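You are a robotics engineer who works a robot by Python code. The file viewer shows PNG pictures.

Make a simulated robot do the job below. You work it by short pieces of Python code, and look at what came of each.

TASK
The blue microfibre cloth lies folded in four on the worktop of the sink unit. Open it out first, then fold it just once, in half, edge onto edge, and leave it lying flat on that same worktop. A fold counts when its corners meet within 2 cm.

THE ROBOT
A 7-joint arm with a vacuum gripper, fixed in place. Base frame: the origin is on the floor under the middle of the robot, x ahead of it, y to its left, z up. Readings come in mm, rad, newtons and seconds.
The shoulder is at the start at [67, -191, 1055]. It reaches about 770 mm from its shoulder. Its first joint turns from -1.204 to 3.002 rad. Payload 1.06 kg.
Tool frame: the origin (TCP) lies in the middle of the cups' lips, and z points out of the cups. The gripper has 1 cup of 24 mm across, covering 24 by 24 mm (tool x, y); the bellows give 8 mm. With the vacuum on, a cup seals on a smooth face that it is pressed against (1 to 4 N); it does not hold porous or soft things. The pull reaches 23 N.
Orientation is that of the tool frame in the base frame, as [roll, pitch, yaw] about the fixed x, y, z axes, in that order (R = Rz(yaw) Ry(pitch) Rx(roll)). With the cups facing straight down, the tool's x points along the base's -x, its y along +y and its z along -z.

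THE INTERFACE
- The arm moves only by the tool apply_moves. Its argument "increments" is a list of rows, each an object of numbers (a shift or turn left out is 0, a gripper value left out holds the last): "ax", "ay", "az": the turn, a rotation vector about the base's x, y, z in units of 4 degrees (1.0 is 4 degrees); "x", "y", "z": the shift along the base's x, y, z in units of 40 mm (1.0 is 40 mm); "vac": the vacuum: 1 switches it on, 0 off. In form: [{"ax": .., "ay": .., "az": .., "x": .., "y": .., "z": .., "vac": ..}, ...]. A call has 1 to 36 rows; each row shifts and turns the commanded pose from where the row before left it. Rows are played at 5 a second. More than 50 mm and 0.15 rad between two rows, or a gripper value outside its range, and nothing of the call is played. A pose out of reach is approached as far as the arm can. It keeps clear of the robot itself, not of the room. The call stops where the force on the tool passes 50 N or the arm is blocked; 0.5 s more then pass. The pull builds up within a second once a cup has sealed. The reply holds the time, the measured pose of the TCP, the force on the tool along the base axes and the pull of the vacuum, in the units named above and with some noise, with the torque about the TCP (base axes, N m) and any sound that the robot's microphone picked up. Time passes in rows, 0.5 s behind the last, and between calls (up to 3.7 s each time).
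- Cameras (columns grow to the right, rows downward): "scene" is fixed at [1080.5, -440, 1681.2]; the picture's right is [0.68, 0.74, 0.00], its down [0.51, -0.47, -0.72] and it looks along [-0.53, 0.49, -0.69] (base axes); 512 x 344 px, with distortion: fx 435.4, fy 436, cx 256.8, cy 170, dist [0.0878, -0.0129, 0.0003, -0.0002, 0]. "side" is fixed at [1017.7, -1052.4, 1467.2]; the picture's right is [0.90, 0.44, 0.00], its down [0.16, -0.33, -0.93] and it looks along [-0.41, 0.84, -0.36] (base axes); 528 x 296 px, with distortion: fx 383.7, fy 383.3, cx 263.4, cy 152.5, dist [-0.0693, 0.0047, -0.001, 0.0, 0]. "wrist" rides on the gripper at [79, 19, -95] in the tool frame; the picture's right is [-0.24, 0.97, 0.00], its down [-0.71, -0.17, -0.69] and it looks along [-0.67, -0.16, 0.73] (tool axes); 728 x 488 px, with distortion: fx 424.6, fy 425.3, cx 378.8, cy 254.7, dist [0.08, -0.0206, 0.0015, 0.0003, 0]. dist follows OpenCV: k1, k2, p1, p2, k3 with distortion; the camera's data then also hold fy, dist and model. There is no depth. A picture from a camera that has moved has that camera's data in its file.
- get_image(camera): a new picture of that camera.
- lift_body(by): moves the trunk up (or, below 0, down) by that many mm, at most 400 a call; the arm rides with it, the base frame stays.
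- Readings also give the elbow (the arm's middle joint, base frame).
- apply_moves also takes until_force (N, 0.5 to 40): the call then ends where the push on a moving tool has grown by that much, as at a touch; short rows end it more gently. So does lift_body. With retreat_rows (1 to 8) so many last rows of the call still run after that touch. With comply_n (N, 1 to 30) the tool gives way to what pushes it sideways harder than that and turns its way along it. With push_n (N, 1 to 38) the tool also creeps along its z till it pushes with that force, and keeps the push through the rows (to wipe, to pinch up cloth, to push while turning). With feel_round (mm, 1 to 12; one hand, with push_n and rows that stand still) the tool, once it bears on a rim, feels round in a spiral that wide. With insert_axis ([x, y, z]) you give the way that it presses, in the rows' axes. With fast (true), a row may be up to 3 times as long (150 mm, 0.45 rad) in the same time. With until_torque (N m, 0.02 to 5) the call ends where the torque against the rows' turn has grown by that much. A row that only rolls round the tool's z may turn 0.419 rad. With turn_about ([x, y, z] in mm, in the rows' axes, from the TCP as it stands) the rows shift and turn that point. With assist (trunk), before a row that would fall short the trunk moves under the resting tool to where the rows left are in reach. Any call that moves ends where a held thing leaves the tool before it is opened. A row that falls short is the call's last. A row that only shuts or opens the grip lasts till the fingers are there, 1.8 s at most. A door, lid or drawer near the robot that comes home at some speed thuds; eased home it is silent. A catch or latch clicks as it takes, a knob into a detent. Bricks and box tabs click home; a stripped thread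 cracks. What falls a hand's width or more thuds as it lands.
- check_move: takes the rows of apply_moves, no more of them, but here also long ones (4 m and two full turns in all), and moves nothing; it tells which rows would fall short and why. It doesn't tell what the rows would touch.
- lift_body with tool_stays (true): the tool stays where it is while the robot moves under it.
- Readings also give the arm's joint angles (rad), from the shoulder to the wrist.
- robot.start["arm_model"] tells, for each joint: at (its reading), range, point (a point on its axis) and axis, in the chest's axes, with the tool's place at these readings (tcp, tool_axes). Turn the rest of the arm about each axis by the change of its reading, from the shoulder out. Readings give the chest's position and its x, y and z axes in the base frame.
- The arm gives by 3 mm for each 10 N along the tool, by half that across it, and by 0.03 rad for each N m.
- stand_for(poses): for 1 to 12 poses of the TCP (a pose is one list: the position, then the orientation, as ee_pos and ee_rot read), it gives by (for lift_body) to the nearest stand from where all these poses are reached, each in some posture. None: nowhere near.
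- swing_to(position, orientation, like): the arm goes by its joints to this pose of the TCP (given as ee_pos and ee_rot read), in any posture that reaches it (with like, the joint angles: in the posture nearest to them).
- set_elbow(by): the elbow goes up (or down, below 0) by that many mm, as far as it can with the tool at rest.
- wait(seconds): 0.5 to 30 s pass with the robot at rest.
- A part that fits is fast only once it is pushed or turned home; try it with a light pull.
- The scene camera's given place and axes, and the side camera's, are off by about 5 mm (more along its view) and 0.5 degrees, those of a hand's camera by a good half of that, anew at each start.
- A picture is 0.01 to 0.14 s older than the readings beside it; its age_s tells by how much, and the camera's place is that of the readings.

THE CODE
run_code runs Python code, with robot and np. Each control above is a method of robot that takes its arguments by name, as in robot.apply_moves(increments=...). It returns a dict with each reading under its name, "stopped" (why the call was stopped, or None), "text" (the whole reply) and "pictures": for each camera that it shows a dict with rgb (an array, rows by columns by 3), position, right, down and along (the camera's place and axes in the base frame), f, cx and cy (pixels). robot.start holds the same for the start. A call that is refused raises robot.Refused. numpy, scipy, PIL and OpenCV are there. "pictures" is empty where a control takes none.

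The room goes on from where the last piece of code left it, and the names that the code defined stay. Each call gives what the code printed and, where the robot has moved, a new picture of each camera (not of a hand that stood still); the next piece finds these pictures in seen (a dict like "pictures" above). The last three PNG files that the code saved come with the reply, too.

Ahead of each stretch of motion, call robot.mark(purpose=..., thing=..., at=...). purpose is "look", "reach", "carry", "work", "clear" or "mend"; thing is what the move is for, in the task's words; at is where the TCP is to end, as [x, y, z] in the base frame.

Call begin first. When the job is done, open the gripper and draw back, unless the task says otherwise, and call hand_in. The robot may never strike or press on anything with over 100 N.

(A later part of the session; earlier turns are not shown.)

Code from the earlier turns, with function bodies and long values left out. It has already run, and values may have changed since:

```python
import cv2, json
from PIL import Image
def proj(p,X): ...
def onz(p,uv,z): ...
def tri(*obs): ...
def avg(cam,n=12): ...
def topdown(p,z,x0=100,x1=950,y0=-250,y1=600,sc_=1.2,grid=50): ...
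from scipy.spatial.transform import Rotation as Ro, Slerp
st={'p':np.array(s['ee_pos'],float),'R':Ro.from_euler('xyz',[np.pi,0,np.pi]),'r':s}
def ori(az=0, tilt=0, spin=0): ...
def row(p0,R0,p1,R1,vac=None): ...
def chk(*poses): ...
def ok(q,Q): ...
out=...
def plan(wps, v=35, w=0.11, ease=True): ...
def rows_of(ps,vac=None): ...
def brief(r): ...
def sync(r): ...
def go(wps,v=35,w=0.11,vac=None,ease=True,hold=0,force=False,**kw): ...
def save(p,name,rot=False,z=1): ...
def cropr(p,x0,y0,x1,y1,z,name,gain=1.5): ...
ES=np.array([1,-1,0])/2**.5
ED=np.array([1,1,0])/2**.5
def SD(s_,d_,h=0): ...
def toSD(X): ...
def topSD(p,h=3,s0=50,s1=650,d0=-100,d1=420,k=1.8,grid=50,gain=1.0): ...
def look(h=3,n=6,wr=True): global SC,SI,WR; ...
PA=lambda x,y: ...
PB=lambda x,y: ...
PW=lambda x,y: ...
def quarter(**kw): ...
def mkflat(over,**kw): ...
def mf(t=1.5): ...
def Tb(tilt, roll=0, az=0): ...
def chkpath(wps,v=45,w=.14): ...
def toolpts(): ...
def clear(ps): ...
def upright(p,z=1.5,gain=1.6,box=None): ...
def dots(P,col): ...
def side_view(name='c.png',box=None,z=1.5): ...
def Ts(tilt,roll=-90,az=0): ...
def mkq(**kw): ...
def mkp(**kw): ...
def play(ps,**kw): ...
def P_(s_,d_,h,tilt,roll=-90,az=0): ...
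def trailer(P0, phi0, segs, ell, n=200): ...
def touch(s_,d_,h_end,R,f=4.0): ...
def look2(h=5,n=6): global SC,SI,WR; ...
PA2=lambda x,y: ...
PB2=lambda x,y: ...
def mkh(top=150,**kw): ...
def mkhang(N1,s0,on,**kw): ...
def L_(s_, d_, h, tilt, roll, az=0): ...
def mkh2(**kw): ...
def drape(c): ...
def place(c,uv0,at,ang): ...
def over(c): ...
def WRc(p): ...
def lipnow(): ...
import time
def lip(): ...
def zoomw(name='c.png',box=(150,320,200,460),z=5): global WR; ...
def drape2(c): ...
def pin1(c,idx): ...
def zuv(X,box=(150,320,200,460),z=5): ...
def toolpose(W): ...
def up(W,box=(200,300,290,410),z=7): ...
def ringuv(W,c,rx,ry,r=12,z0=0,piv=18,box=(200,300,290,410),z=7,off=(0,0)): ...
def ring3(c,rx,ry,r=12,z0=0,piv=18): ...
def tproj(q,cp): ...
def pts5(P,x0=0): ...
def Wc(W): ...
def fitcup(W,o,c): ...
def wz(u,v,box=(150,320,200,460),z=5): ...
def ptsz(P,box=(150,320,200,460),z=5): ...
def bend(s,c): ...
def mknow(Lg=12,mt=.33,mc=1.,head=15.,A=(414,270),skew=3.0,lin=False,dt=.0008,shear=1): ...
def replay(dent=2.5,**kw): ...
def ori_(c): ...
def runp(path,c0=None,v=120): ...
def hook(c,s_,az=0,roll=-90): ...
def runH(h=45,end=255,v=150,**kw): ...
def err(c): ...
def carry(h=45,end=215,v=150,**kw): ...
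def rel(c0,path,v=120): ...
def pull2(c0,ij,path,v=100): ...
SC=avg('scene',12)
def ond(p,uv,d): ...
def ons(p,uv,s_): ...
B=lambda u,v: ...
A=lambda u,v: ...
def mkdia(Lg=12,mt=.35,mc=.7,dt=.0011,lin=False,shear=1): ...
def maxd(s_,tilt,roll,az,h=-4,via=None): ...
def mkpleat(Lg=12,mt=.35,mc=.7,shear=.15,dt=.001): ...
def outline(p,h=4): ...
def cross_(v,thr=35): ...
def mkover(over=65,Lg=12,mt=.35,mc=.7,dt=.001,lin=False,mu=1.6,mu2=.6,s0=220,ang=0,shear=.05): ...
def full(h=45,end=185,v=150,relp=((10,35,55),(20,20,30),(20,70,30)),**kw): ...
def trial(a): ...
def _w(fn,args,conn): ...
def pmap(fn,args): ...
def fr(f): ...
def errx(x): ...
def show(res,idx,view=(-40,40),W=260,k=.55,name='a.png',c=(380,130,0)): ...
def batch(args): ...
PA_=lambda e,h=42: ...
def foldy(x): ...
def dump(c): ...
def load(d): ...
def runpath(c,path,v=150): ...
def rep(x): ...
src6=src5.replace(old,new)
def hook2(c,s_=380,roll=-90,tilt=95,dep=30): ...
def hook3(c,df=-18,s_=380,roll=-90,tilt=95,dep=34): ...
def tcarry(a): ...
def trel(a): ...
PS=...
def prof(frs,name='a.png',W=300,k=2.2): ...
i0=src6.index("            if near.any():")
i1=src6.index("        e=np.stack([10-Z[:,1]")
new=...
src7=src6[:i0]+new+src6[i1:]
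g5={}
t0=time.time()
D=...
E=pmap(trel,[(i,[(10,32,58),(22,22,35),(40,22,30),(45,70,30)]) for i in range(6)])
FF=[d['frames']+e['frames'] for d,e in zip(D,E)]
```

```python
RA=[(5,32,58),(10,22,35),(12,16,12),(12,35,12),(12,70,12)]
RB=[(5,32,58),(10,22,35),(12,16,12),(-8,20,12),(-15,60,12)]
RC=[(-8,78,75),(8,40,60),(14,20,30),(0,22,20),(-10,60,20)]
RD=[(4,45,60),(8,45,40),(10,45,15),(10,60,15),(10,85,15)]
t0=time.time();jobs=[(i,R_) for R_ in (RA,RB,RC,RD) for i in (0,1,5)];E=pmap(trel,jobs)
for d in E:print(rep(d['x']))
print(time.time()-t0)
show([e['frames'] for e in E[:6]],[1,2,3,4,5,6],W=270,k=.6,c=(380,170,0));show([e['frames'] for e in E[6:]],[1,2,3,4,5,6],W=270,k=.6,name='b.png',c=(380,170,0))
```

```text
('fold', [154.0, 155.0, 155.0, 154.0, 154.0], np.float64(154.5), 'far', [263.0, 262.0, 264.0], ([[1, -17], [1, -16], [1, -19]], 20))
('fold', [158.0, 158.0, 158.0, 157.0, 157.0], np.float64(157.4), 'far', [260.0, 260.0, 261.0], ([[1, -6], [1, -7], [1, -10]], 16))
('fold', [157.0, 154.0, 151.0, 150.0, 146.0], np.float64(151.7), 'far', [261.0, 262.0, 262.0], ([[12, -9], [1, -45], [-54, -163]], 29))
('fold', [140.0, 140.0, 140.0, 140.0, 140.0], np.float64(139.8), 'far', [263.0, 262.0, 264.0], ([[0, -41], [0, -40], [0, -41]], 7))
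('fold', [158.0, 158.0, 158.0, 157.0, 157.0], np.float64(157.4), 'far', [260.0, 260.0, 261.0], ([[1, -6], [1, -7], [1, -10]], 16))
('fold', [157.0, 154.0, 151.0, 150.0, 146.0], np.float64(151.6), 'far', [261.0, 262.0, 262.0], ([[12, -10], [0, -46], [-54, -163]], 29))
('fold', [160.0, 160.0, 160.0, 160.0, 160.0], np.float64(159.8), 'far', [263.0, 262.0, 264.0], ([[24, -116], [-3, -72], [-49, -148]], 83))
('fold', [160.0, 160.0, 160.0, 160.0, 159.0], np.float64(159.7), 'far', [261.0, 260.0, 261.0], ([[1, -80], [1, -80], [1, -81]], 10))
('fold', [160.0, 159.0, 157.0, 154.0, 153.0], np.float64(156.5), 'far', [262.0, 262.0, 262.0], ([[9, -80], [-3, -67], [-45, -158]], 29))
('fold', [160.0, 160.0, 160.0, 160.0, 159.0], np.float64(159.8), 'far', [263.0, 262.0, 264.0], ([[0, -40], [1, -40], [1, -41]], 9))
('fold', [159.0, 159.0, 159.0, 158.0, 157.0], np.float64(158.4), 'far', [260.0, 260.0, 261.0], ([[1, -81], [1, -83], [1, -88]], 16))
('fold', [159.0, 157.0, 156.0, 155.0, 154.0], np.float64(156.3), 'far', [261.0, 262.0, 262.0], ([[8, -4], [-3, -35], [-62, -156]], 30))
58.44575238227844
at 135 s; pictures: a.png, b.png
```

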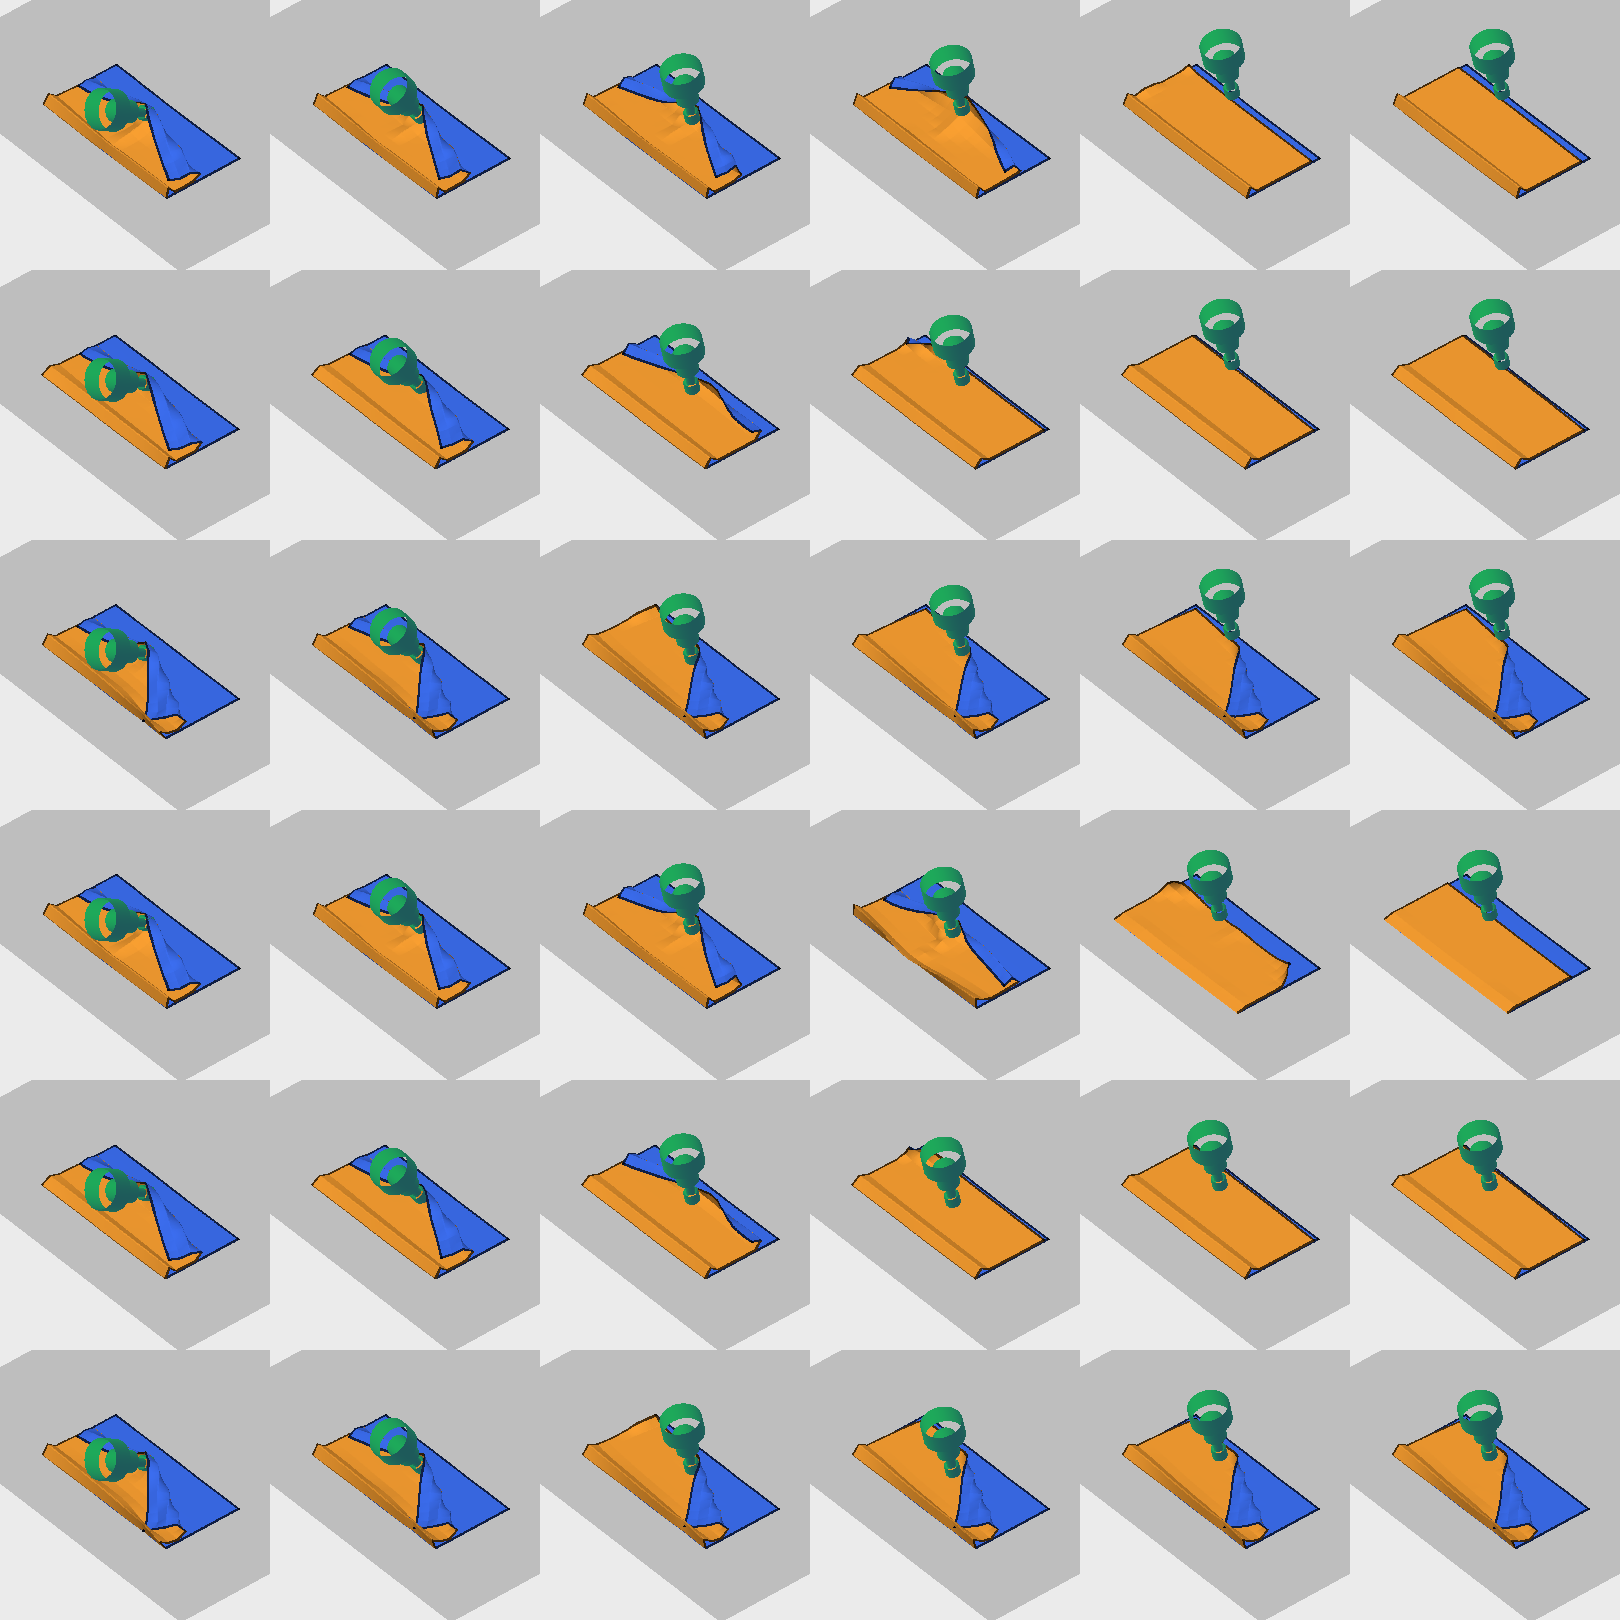

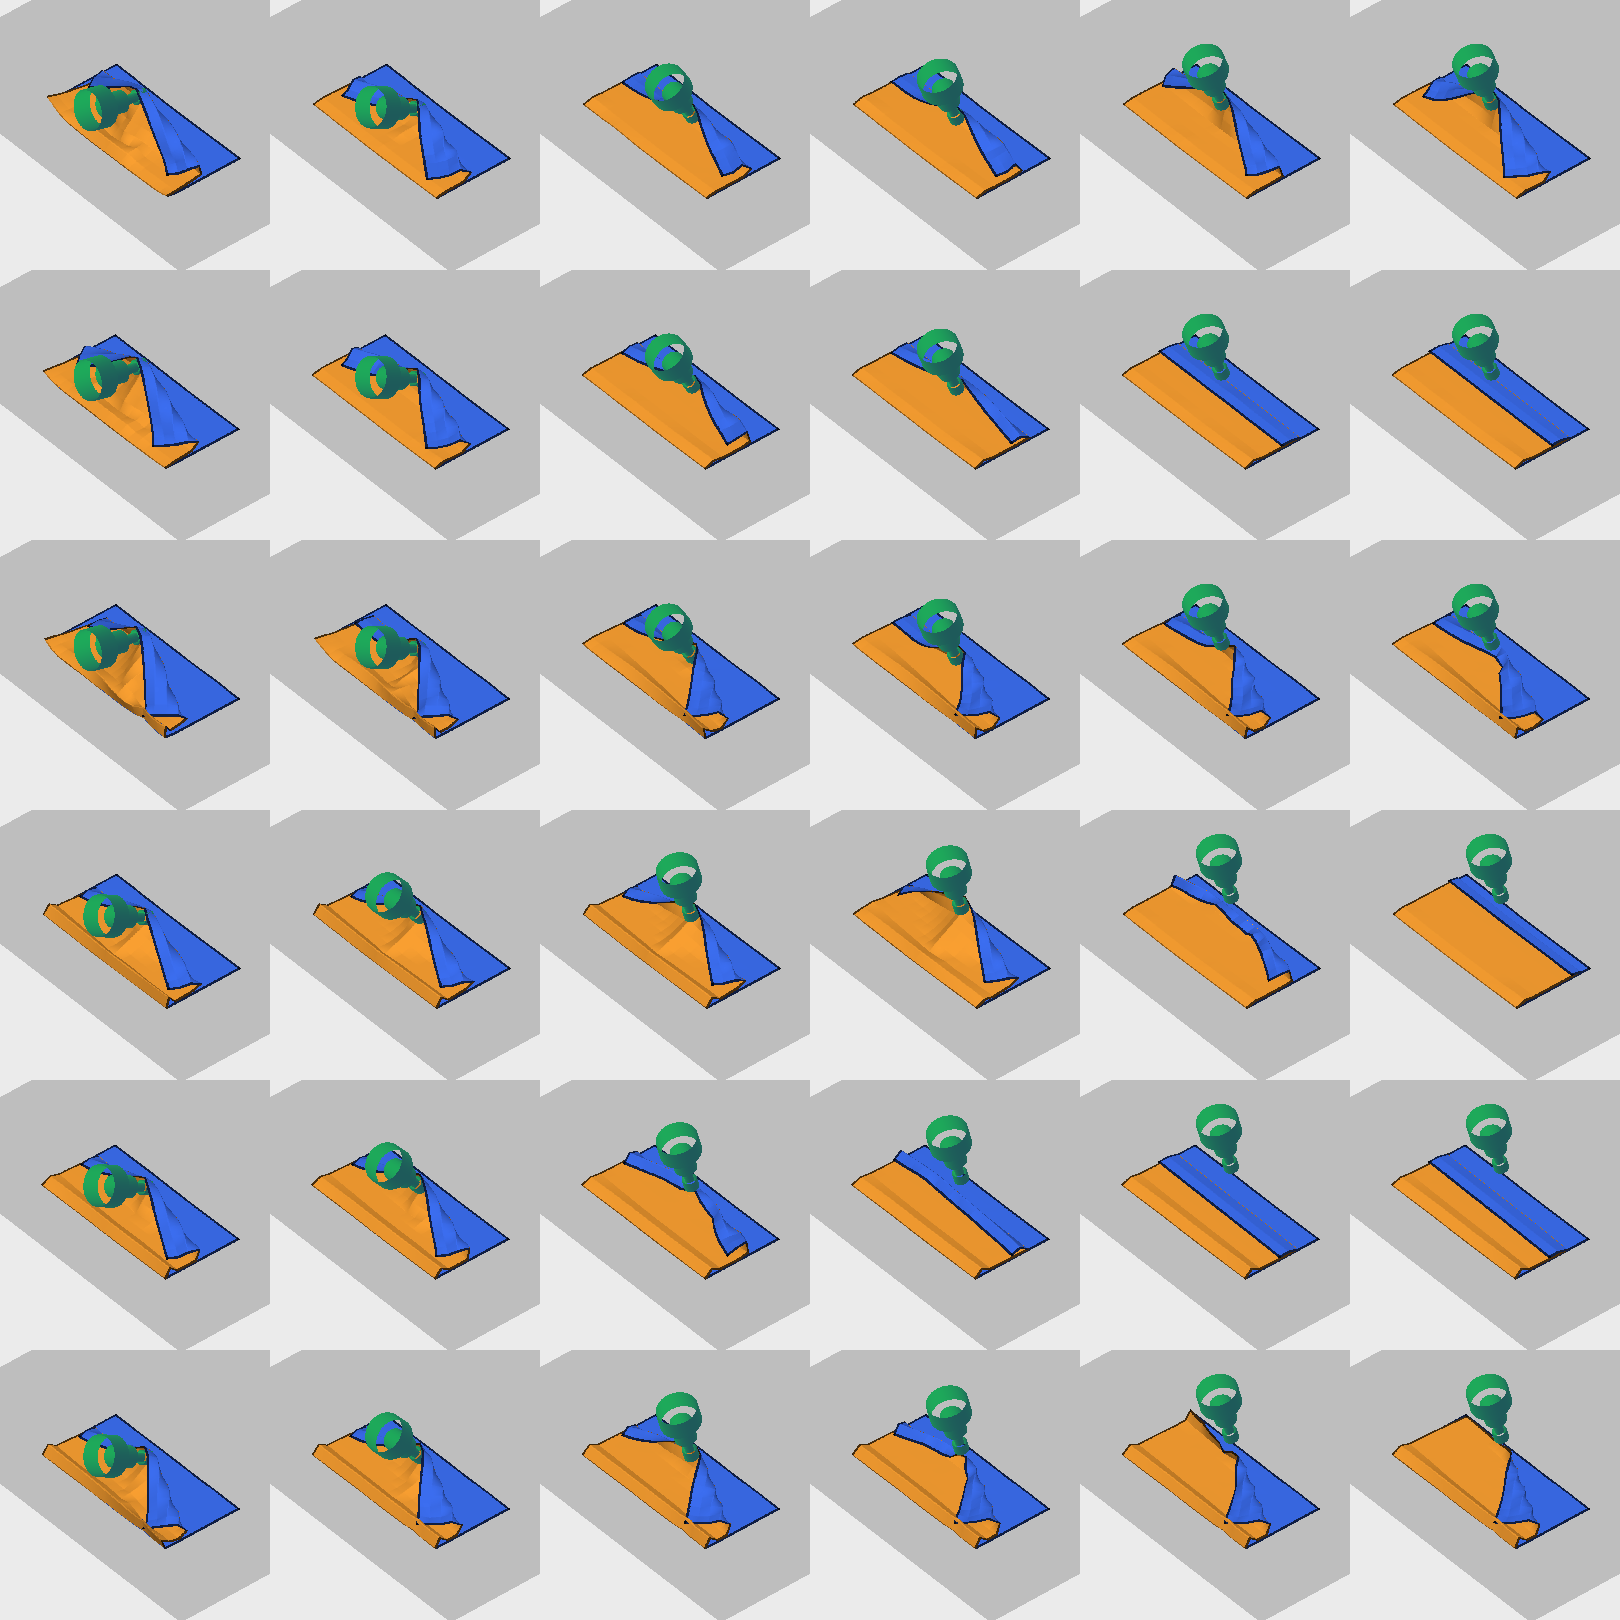

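```python
for uv in ((97,100),(0,98),(100,30)):
    print('other counter',uv,[onz(SC,uv,z).round() for z in (900,)],toSD(onz(SC,uv,900)))
print('its foot',onz(SC,(103,248),0).round(),onz(SC,(0,240),0).round())
for roll in (-90,-100,-270):
    R=Tb(90,roll,0);v=R.apply([79,19,-95]);print(roll,'cam s,d,h',round(v@ES),round(v@ED),round(v[2]))
pinp=[L_(500,260,45,50,-255,-18),L_(430,140,45,38,-215,-8),L_(383,62,10,30,-180,0),L_(383,62,-4,30,-180,0),L_(383,20,-4,30,-180,0)]
out=[L_(383,15,20,35,-170,0),P_(383,-45,20,65,-130,0),P_(383,-45,-40,90,-105,0),P_(383,-25,-76,95,-100,0),P_(383,22,-76,95,-100,0)]
car=[P_(383,-4,-55,95,-100),P_(383,-18,-34,95,-100),P_(383,-18,0,95,-100),P_(383,5,32,92,-100),P_(383,50,44,88,-100),P_(383,195,42,80,-100),P_(383,205,22,35,-100),P_(383,207,16,12,-100)]
print(chkpath(pinp));print(chkpath(pinp+out));print(chkpath(pinp+out+car))
print(robot.start['arm_model'])
```

```text
other counter (97, 100) [array([-72., -42., 900.])] [  60.  -379.2  -10. ]
other counter (0, 98) [array([-269., -248.,  900.])] [  67.  -664.8  -10. ]
other counter (100, 30) [array([-474.,  189.,  900.])] [-387.  -500.7  -10. ]
its foot [-302. -136.    0.] [-666. -454.    0.]
Traceback (most recent call last):
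  File "code108", line 5, in <module>
    R=Tb(90,roll,0);v=R.apply([79,19,-95]);print(roll,'cam s,d,h',round(v@ES),round(v@ED),round(v[2]))
  File "code19", line 4, in Tb
    return ori(45+az,tilt,45+az+roll)
  File "code4", line 8, in ori
    return Ro.from_rotvec(ax*np.radians(tilt))*Ro.from_euler('z',spin,degrees=True)*RD
           ~~~~~~~~~~~~~~~~~~~~~~~~~~~~~~~~~~~~~~~~~~~~~~~~~~~~~~~~~~~~~~~~~~~~~~~~^~~
TypeError: Argument 'other' has incorrect type (expected scipy.spatial.transform._rotation.Rotation, got list)
at 135 s; pictures: none, as the robot has not moved
```

```python
RD=Ro.from_euler('xyz',[np.pi,0,np.pi]);print((Tb(57,-270,-22)*st['R'].inv()).magnitude(),L_(530,284,-3.2,57,-270,-22)[0]-st['p'])
for roll in (-90,-100,-270):
    R=Tb(90,roll,0);v=R.apply([79,19,-95]);print(roll,'cam s,d,h',round(v@ES),round(v@ED),round(v[2]))
pinp=[L_(500,260,45,50,-255,-18),L_(430,140,45,38,-215,-8),L_(383,62,10,30,-180,0),L_(383,62,-4,30,-180,0),L_(383,20,-4,30,-180,0)]
out=[L_(383,15,20,35,-170,0),P_(383,-45,20,65,-130,0),P_(383,-45,-40,90,-105,0),P_(383,-25,-76,95,-100,0),P_(383,22,-76,95,-100,0)]
car=[P_(383,-4,-55,95,-100),P_(383,-18,-34,95,-100),P_(383,-18,0,95,-100),P_(383,5,32,92,-100),P_(383,50,44,88,-100),P_(383,195,42,80,-100),P_(383,205,22,35,-100),P_(383,207,16,12,-100)]
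print(chkpath(pinp));print(chkpath(pinp+out));print(chkpath(pinp+out+car))
print(robot.start['arm_model'])
```

```text
1.2412670766236363e-16 [0. 0. 0.]
-90 cam s,d,h -79 -95 19
-100 cam s,d,h -75 -95 32
-270 cam s,d,h 79 -95 -19
every row is in reach
every row is in reach
every row is in reach
{'at': [2.92692, 0.86446, -1.72526, 1.63031, -0.97337, 2.00992, -2.2794], 'range': [[-1.15192, 2.96706], [-0.40143, 2.56563], [-2.56563, 2.56563], [0.03491, 2.51327], [-2.86234, 2.86234], [-2.00713, 2.00713], [-3.00197, 3.00197]], 'point': [[20.0, -124.4, 0.0], [20.0, -191.4, 0.0], [32.5, -260.3, 57.4], [70.6, -402.4, 211.4], [102.0, -362.1, 289.8], [120.0, -193.6, 393.0], [147.3, -193.5, 345.3]], 'axis': [[0.0, -1.0, 0.0], [0.9771, 0.0, -0.213], [0.1382, -0.7608, 0.6341], [-0.9405, 0.0998, 0.3248], [0.3016, 0.6854, 0.6628], [-0.6585, 0.6525, -0.3751], [0.4959, 0.0012, -0.8684]], 'slides': [False, False, False, False, False, False, False], 'tcp': [210.7, -193.4, 234.1], 'tool_axes': [[-0.8684, 0.0023, -0.4959], [0.0014, 1.0, 0.0021], [0.4959, 0.0012, -0.8684]]}
at 135 s; pictures: scene, wrist, side
```

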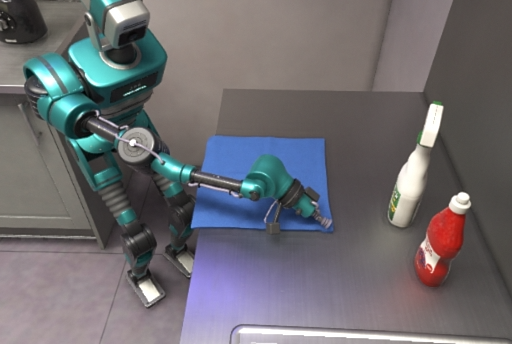

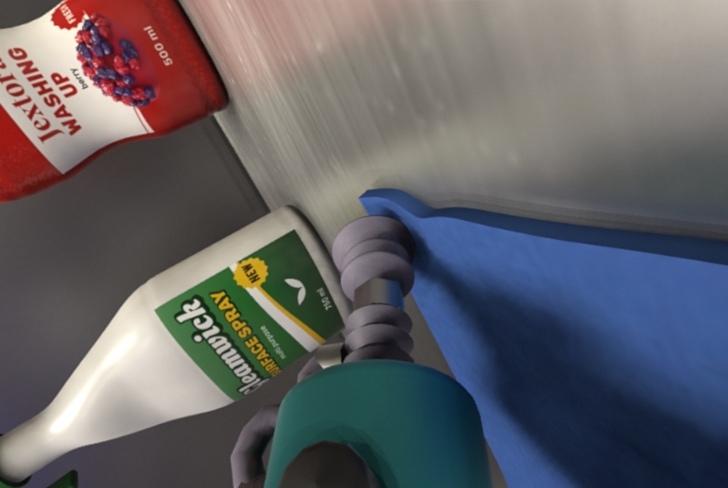

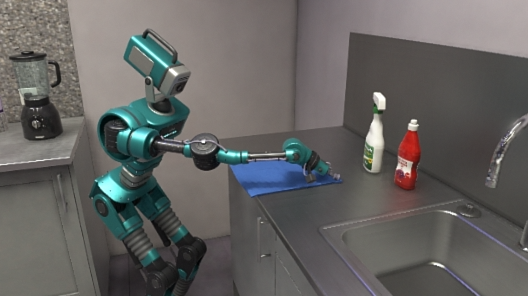

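```python
def chain(*segs):
    # segs: (wps, v, w); joined plans, one after the other
    p_,R_=st['p'],st['R'];ps=[]
    for wps,v,w,*e in segs:
        q=plan(wps,v,w,*e);ps+=q;st['p'],st['R']=q[-1]
    st['p'],st['R']=p_,R_;return ps
ps1=chain(([L_(529,282,9,57,-270,-22),L_(500,282,22,57,-270,-20),L_(410,280,22,57,-270,-13),L_(384,279,10,57,-270,-12)],32,.12),([L_(383,281,-3.2,57,-270,-12)],7,.1,False))
robot.mark(purpose='reach',thing='far edge of the cloth',at=list(map(float,ps1[-1][0])))
r=play(ps1)
if r:
    ps2=plan([L_(383,314,-3.2,57,-270,-12)],12,.1)
    robot.mark(purpose='work',thing='lay the opened cloth flat on the worktop',at=list(map(float,ps2[-1][0])))
    r=play(ps2+[ps2[-1]]);print(lip());look2(4)
```

```text
{'stopped': None, 'time_s': 137.4, 'ee_pos': [626.3, 201.1, 920.0], 'ee_rot': [-2.143, 0.004, -0.988], 'contact_force': [-1.1, 0.2, 2.6], 'pull': 0.1, 'joint angles': [1.899, -0.112, -1.241, 0.908, -2.374, 0.808, 2.098], 'elbow': [359.2, -130.5, 1012.5]}
  > joints allow a turn about the tool's z of: [1.222, -5.411]
at [382. 286.  10.]
{'stopped': None, 'time_s': 138.6, 'ee_pos': [649.2, 223.0, 920.3], 'ee_rot': [-2.144, 0.005, -0.988], 'contact_force': [-0.8, -0.7, 4.2], 'pull': 0.0, 'joint angles': [1.922, -0.281, -1.171, 0.557, -2.295, 0.691, 1.888], 'elbow': [345.4, -81.8, 1022.2]}
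  > joints allow a turn about the tool's z of: [1.222, -4.887]
at [382.7 317.6  10.3]
[3.811e+02 3.113e+02 2.000e-01]
at 139 s; pictures: scene, wrist, side, a.png, b.png, c.png
```

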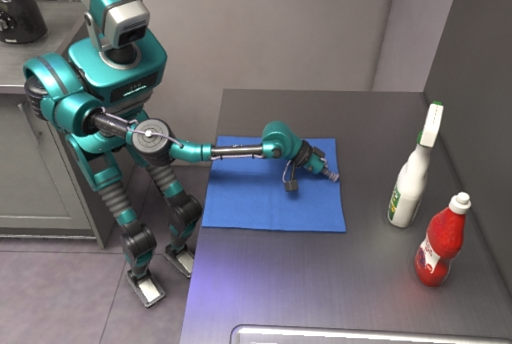

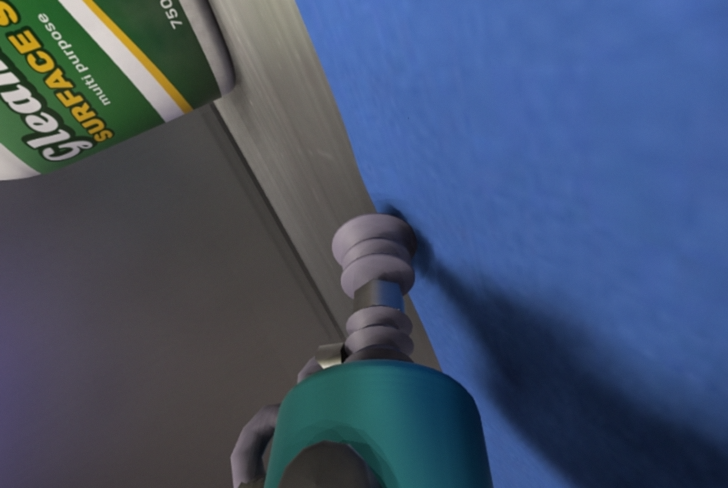

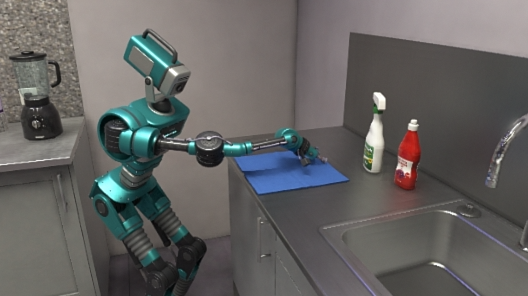

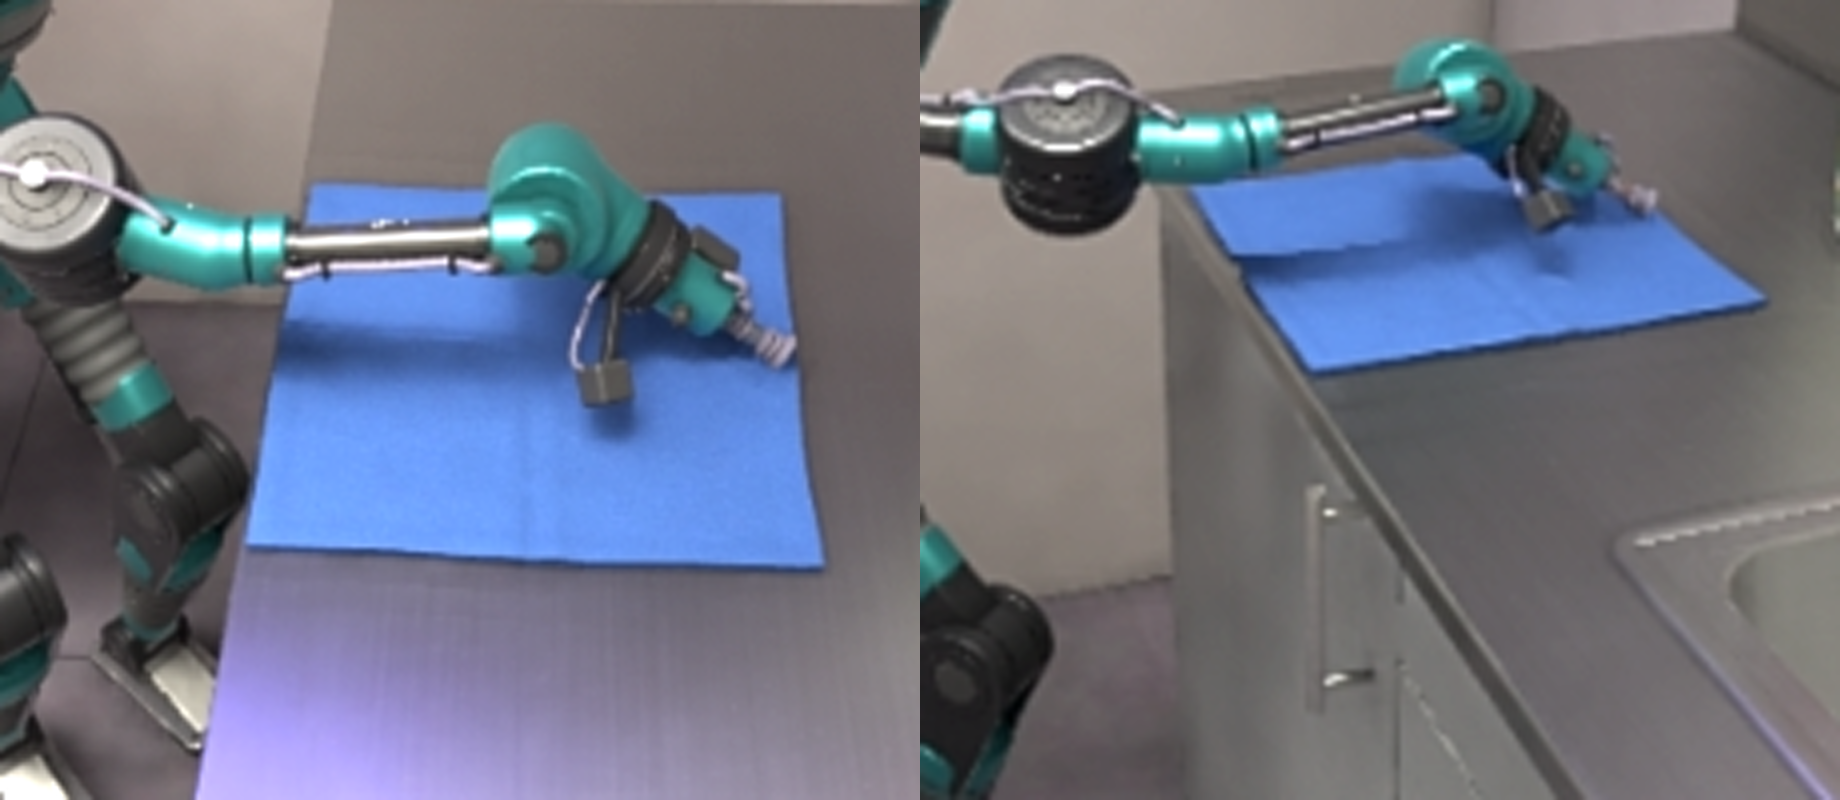

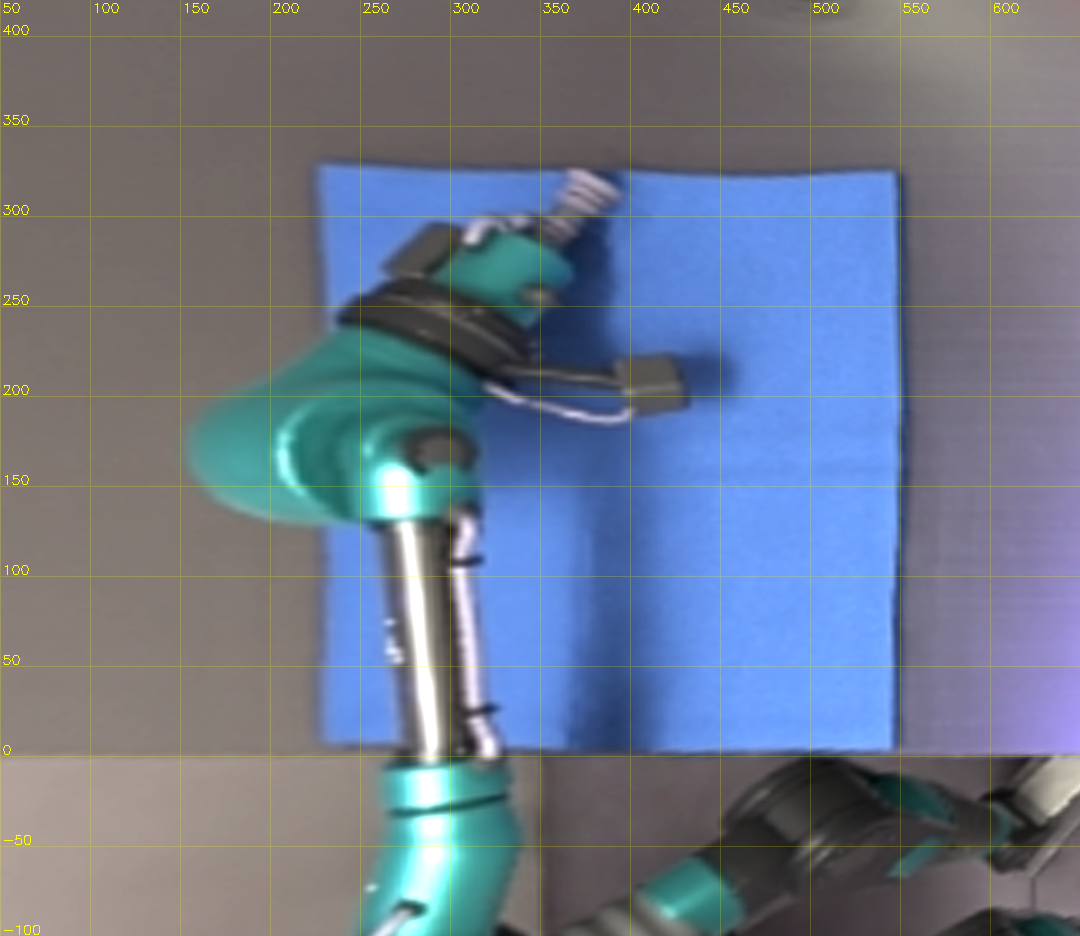

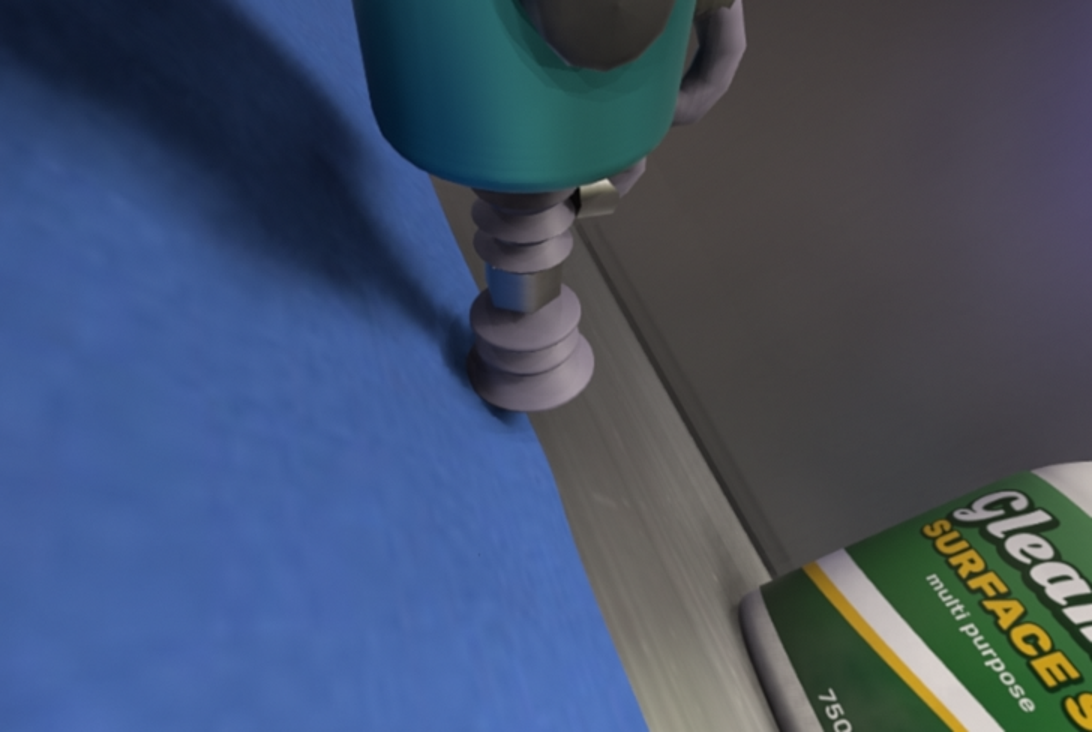

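```python
ps1=chain(([L_(383,311,10,57,-270,-12),L_(383,285,30,53,-260,-11),L_(383,130,35,35,-200,-2),L_(383,80,14,30,-185,0)],30,.13),([L_(383,80,-3.5,30,-185,0)],8,.1,False))
robot.mark(purpose='reach',thing='front edge of the cloth',at=list(map(float,ps1[-1][0])))
print(len(ps1));r=play(ps1)
if r:
    ps2=plan([L_(383,14,-3.5,30,-185,0)],12,.1)
    robot.mark(purpose='work',thing='slide the front hem of the cloth over the edge',at=list(map(float,ps2[-1][0])))
    r=play(ps2+[ps2[-1]]);print(lip());look2(4)
```

```text
18
{'stopped': None, 'time_s': 142.6, 'ee_pos': [487.7, 60.1, 915.2], 'ee_rot': [-3.084, -0.518, 0.681], 'contact_force': [1.6, -0.7, 3.5], 'pull': 0.1, 'joint angles': [2.047, 0.377, -1.414, 1.611, -1.827, 1.243, 0.555], 'elbow': [355.0, -274.1, 1049.0]}
  > joints allow a turn about the tool's z of: [3.142, -3.491]
at [383.7  88.2   5.2]
{'stopped': None, 'time_s': 144.2, 'ee_pos': [441.1, 15.1, 914.4], 'ee_rot': [-3.085, -0.519, 0.678], 'contact_force': [1.2, 1.0, 3.2], 'pull': 0.0, 'joint angles': [2.047, 0.56, -1.421, 1.888, -1.831, 1.255, 0.658], 'elbow': [336.7, -330.1, 1049.8]}
  > joints allow a turn about the tool's z of: [2.443, -3.665]
at [382.5  23.5   4.4]
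[383.   13.1  -1.6]
at 145 s; pictures: scene, wrist, side, a.png, b.png, c.png
```

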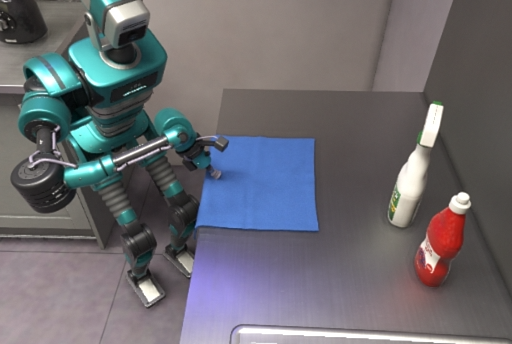

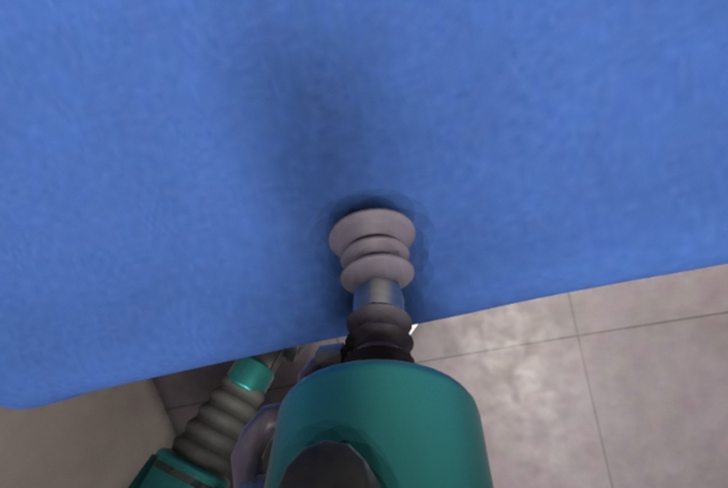

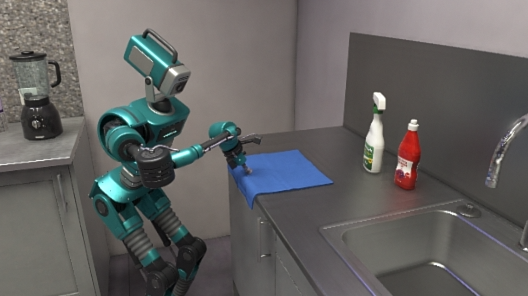

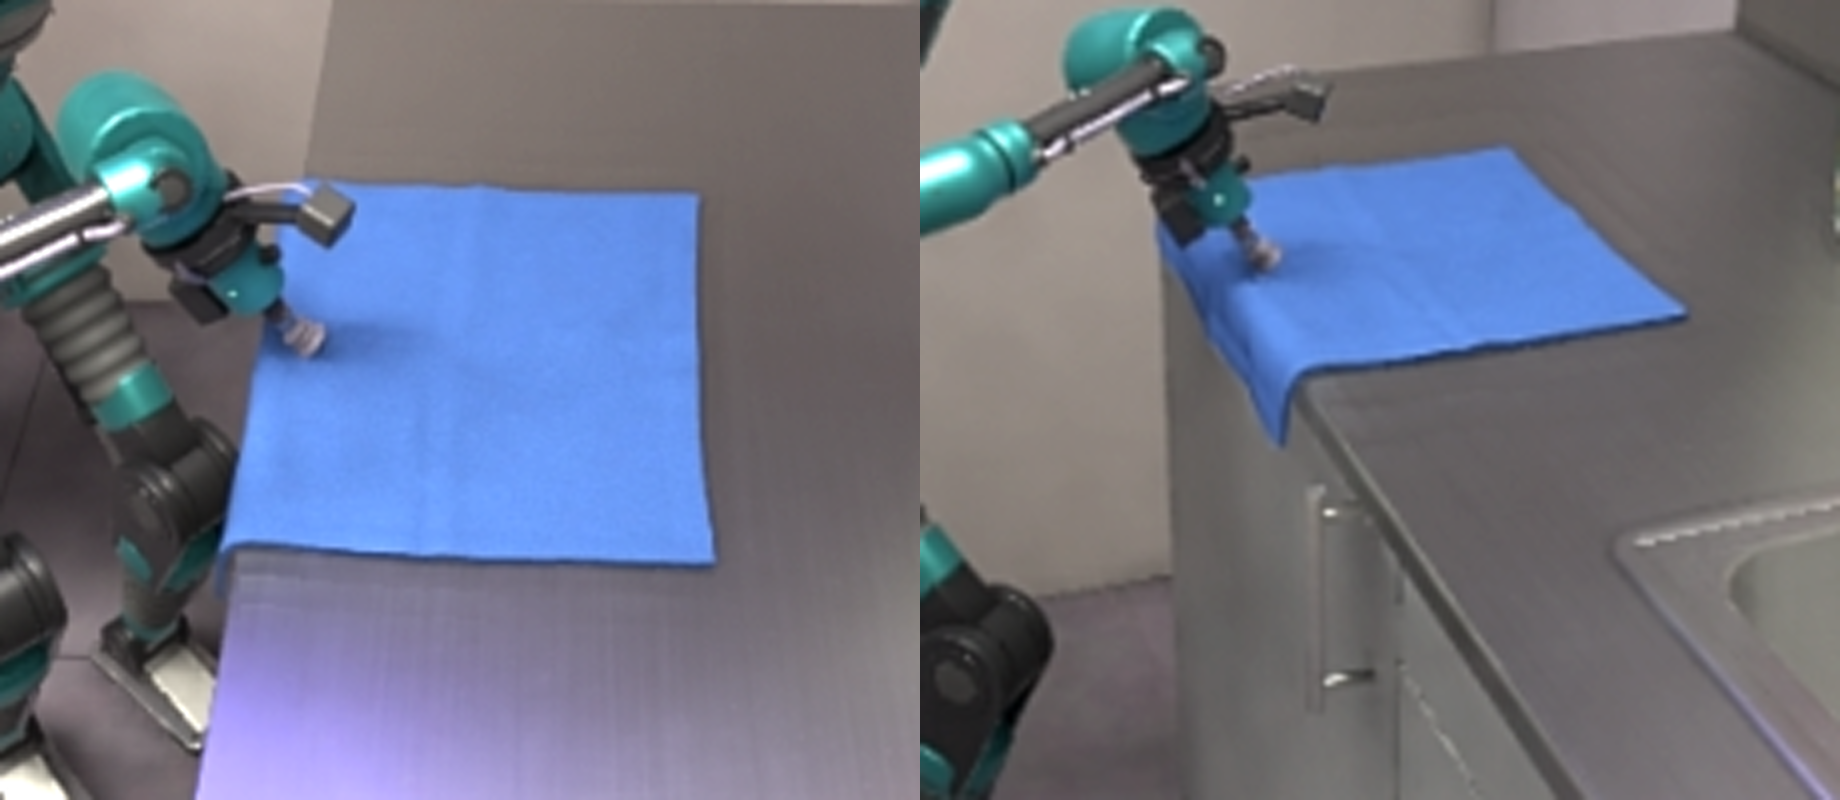

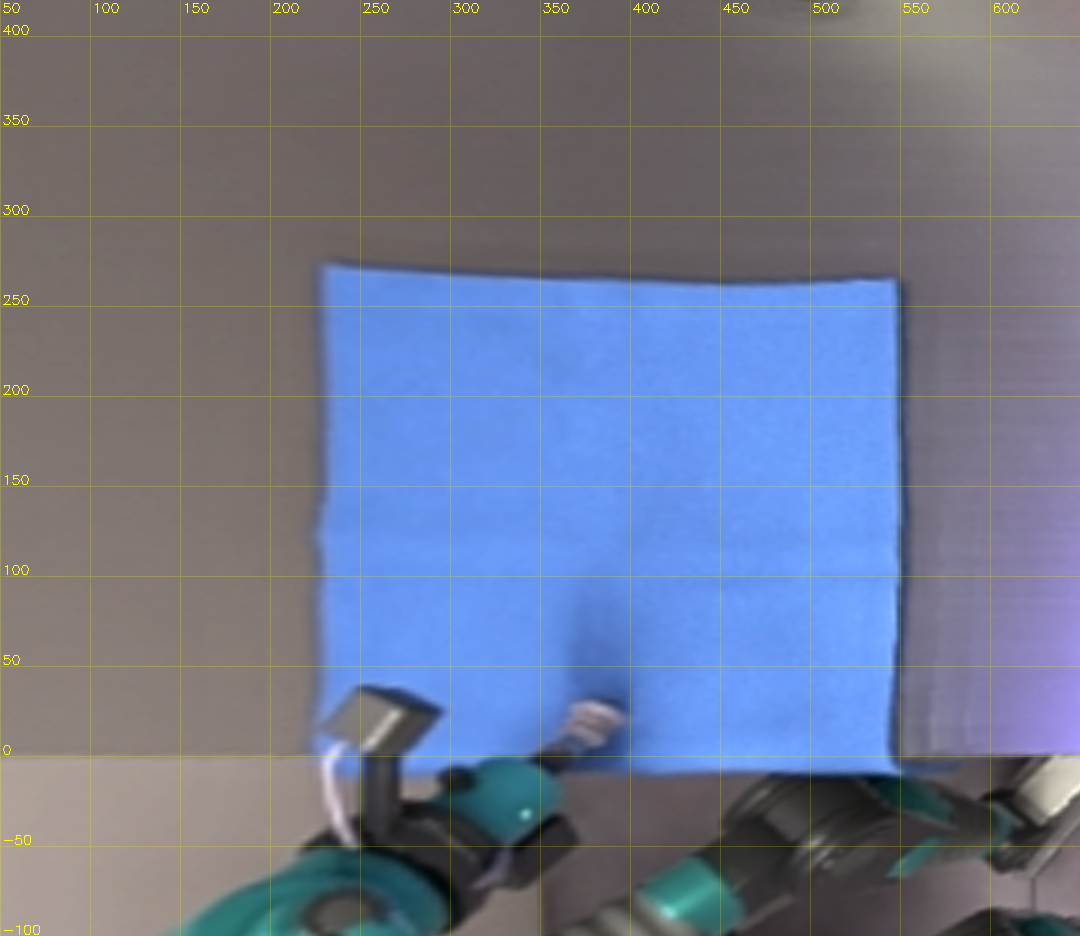

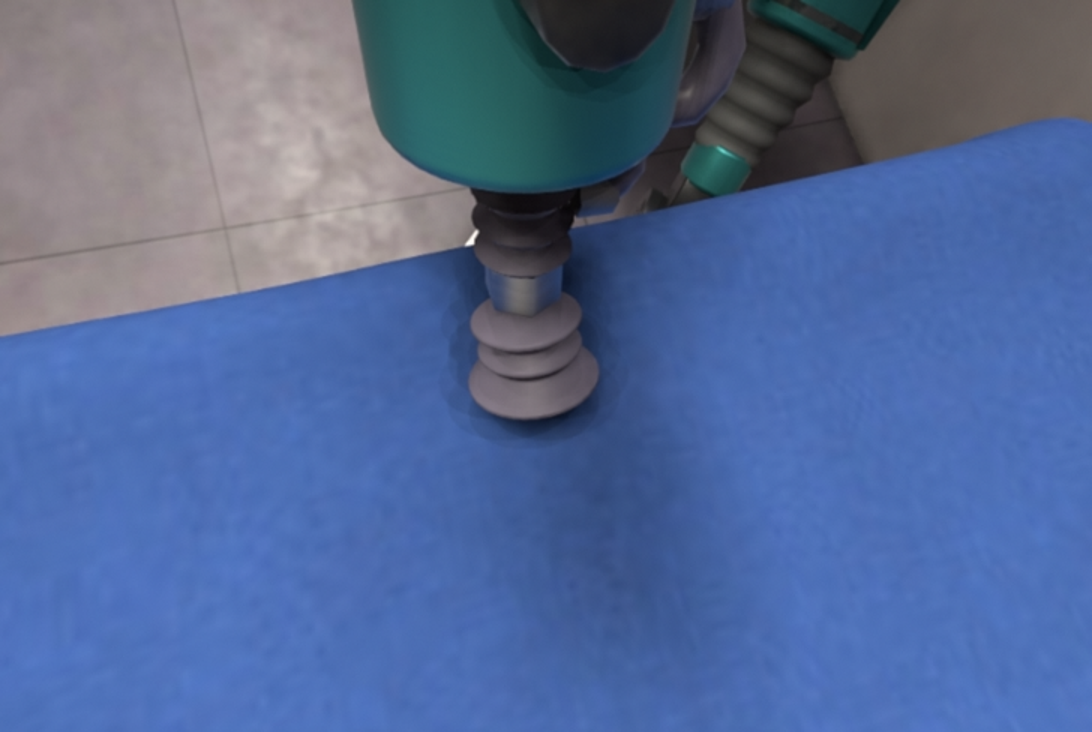

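```python
ps0=plan([L_(386,7,-3.5,30,-185,0)],5,.1,False)
p_,R_=st['p'],st['R'];st['p'],st['R']=ps0[-1]
ps1=chain(([L_(386,5,9,30,-185,0),L_(385,-8,25,38,-172,0),P_(385,-42,15,62,-138,0),P_(385,-48,-40,86,-110,0),P_(385,-28,-76,95,-100,0)],25,.13),)
st['p'],st['R']=p_,R_
print(len(ps1),clear(ps1[3:]))
robot.mark(purpose='work',thing='slide the front hem of the cloth over the edge',at=list(map(float,ps0[-1][0])))
r=play(ps0)
if r:
    robot.mark(purpose='reach',thing='hanging front hem of the cloth',at=list(map(float,ps1[-1][0])))
    r=play(ps1);look2(4)
```

```text
16 (26.6, 0, [-11.0, -5.0, 0.0])
{'stopped': None, 'time_s': 145.8, 'ee_pos': [438.1, 7.2, 914.3], 'ee_rot': [-3.085, -0.519, 0.68], 'contact_force': [0.8, 0.5, 4.6], 'pull': 0.1, 'joint angles': [2.044, 0.583, -1.419, 1.911, -1.827, 1.255, 0.654], 'elbow': [332.4, -333.2, 1051.6]}
  > joints allow a turn about the tool's z of: [2.443, -3.665]
at [386.   15.8   4.3]
{'stopped': None, 'time_s': 149.6, 'ee_pos': [403.7, -25.2, 835.8], 'ee_rot': [1.481, -0.172, 2.366], 'contact_force': [0.7, 0.5, -0.6], 'pull': 0.1, 'joint angles': [0.578, 0.738, -0.586, 2.152, -2.882, 0.054, -1.018], 'elbow': [103.9, -378.9, 827.0]}
  > joints allow a turn about the tool's z of: [5.061, -1.92]
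at [384.6 -31.5 -74.2]
at 150 s; pictures: scene, wrist, side, a.png, b.png, c.png
```

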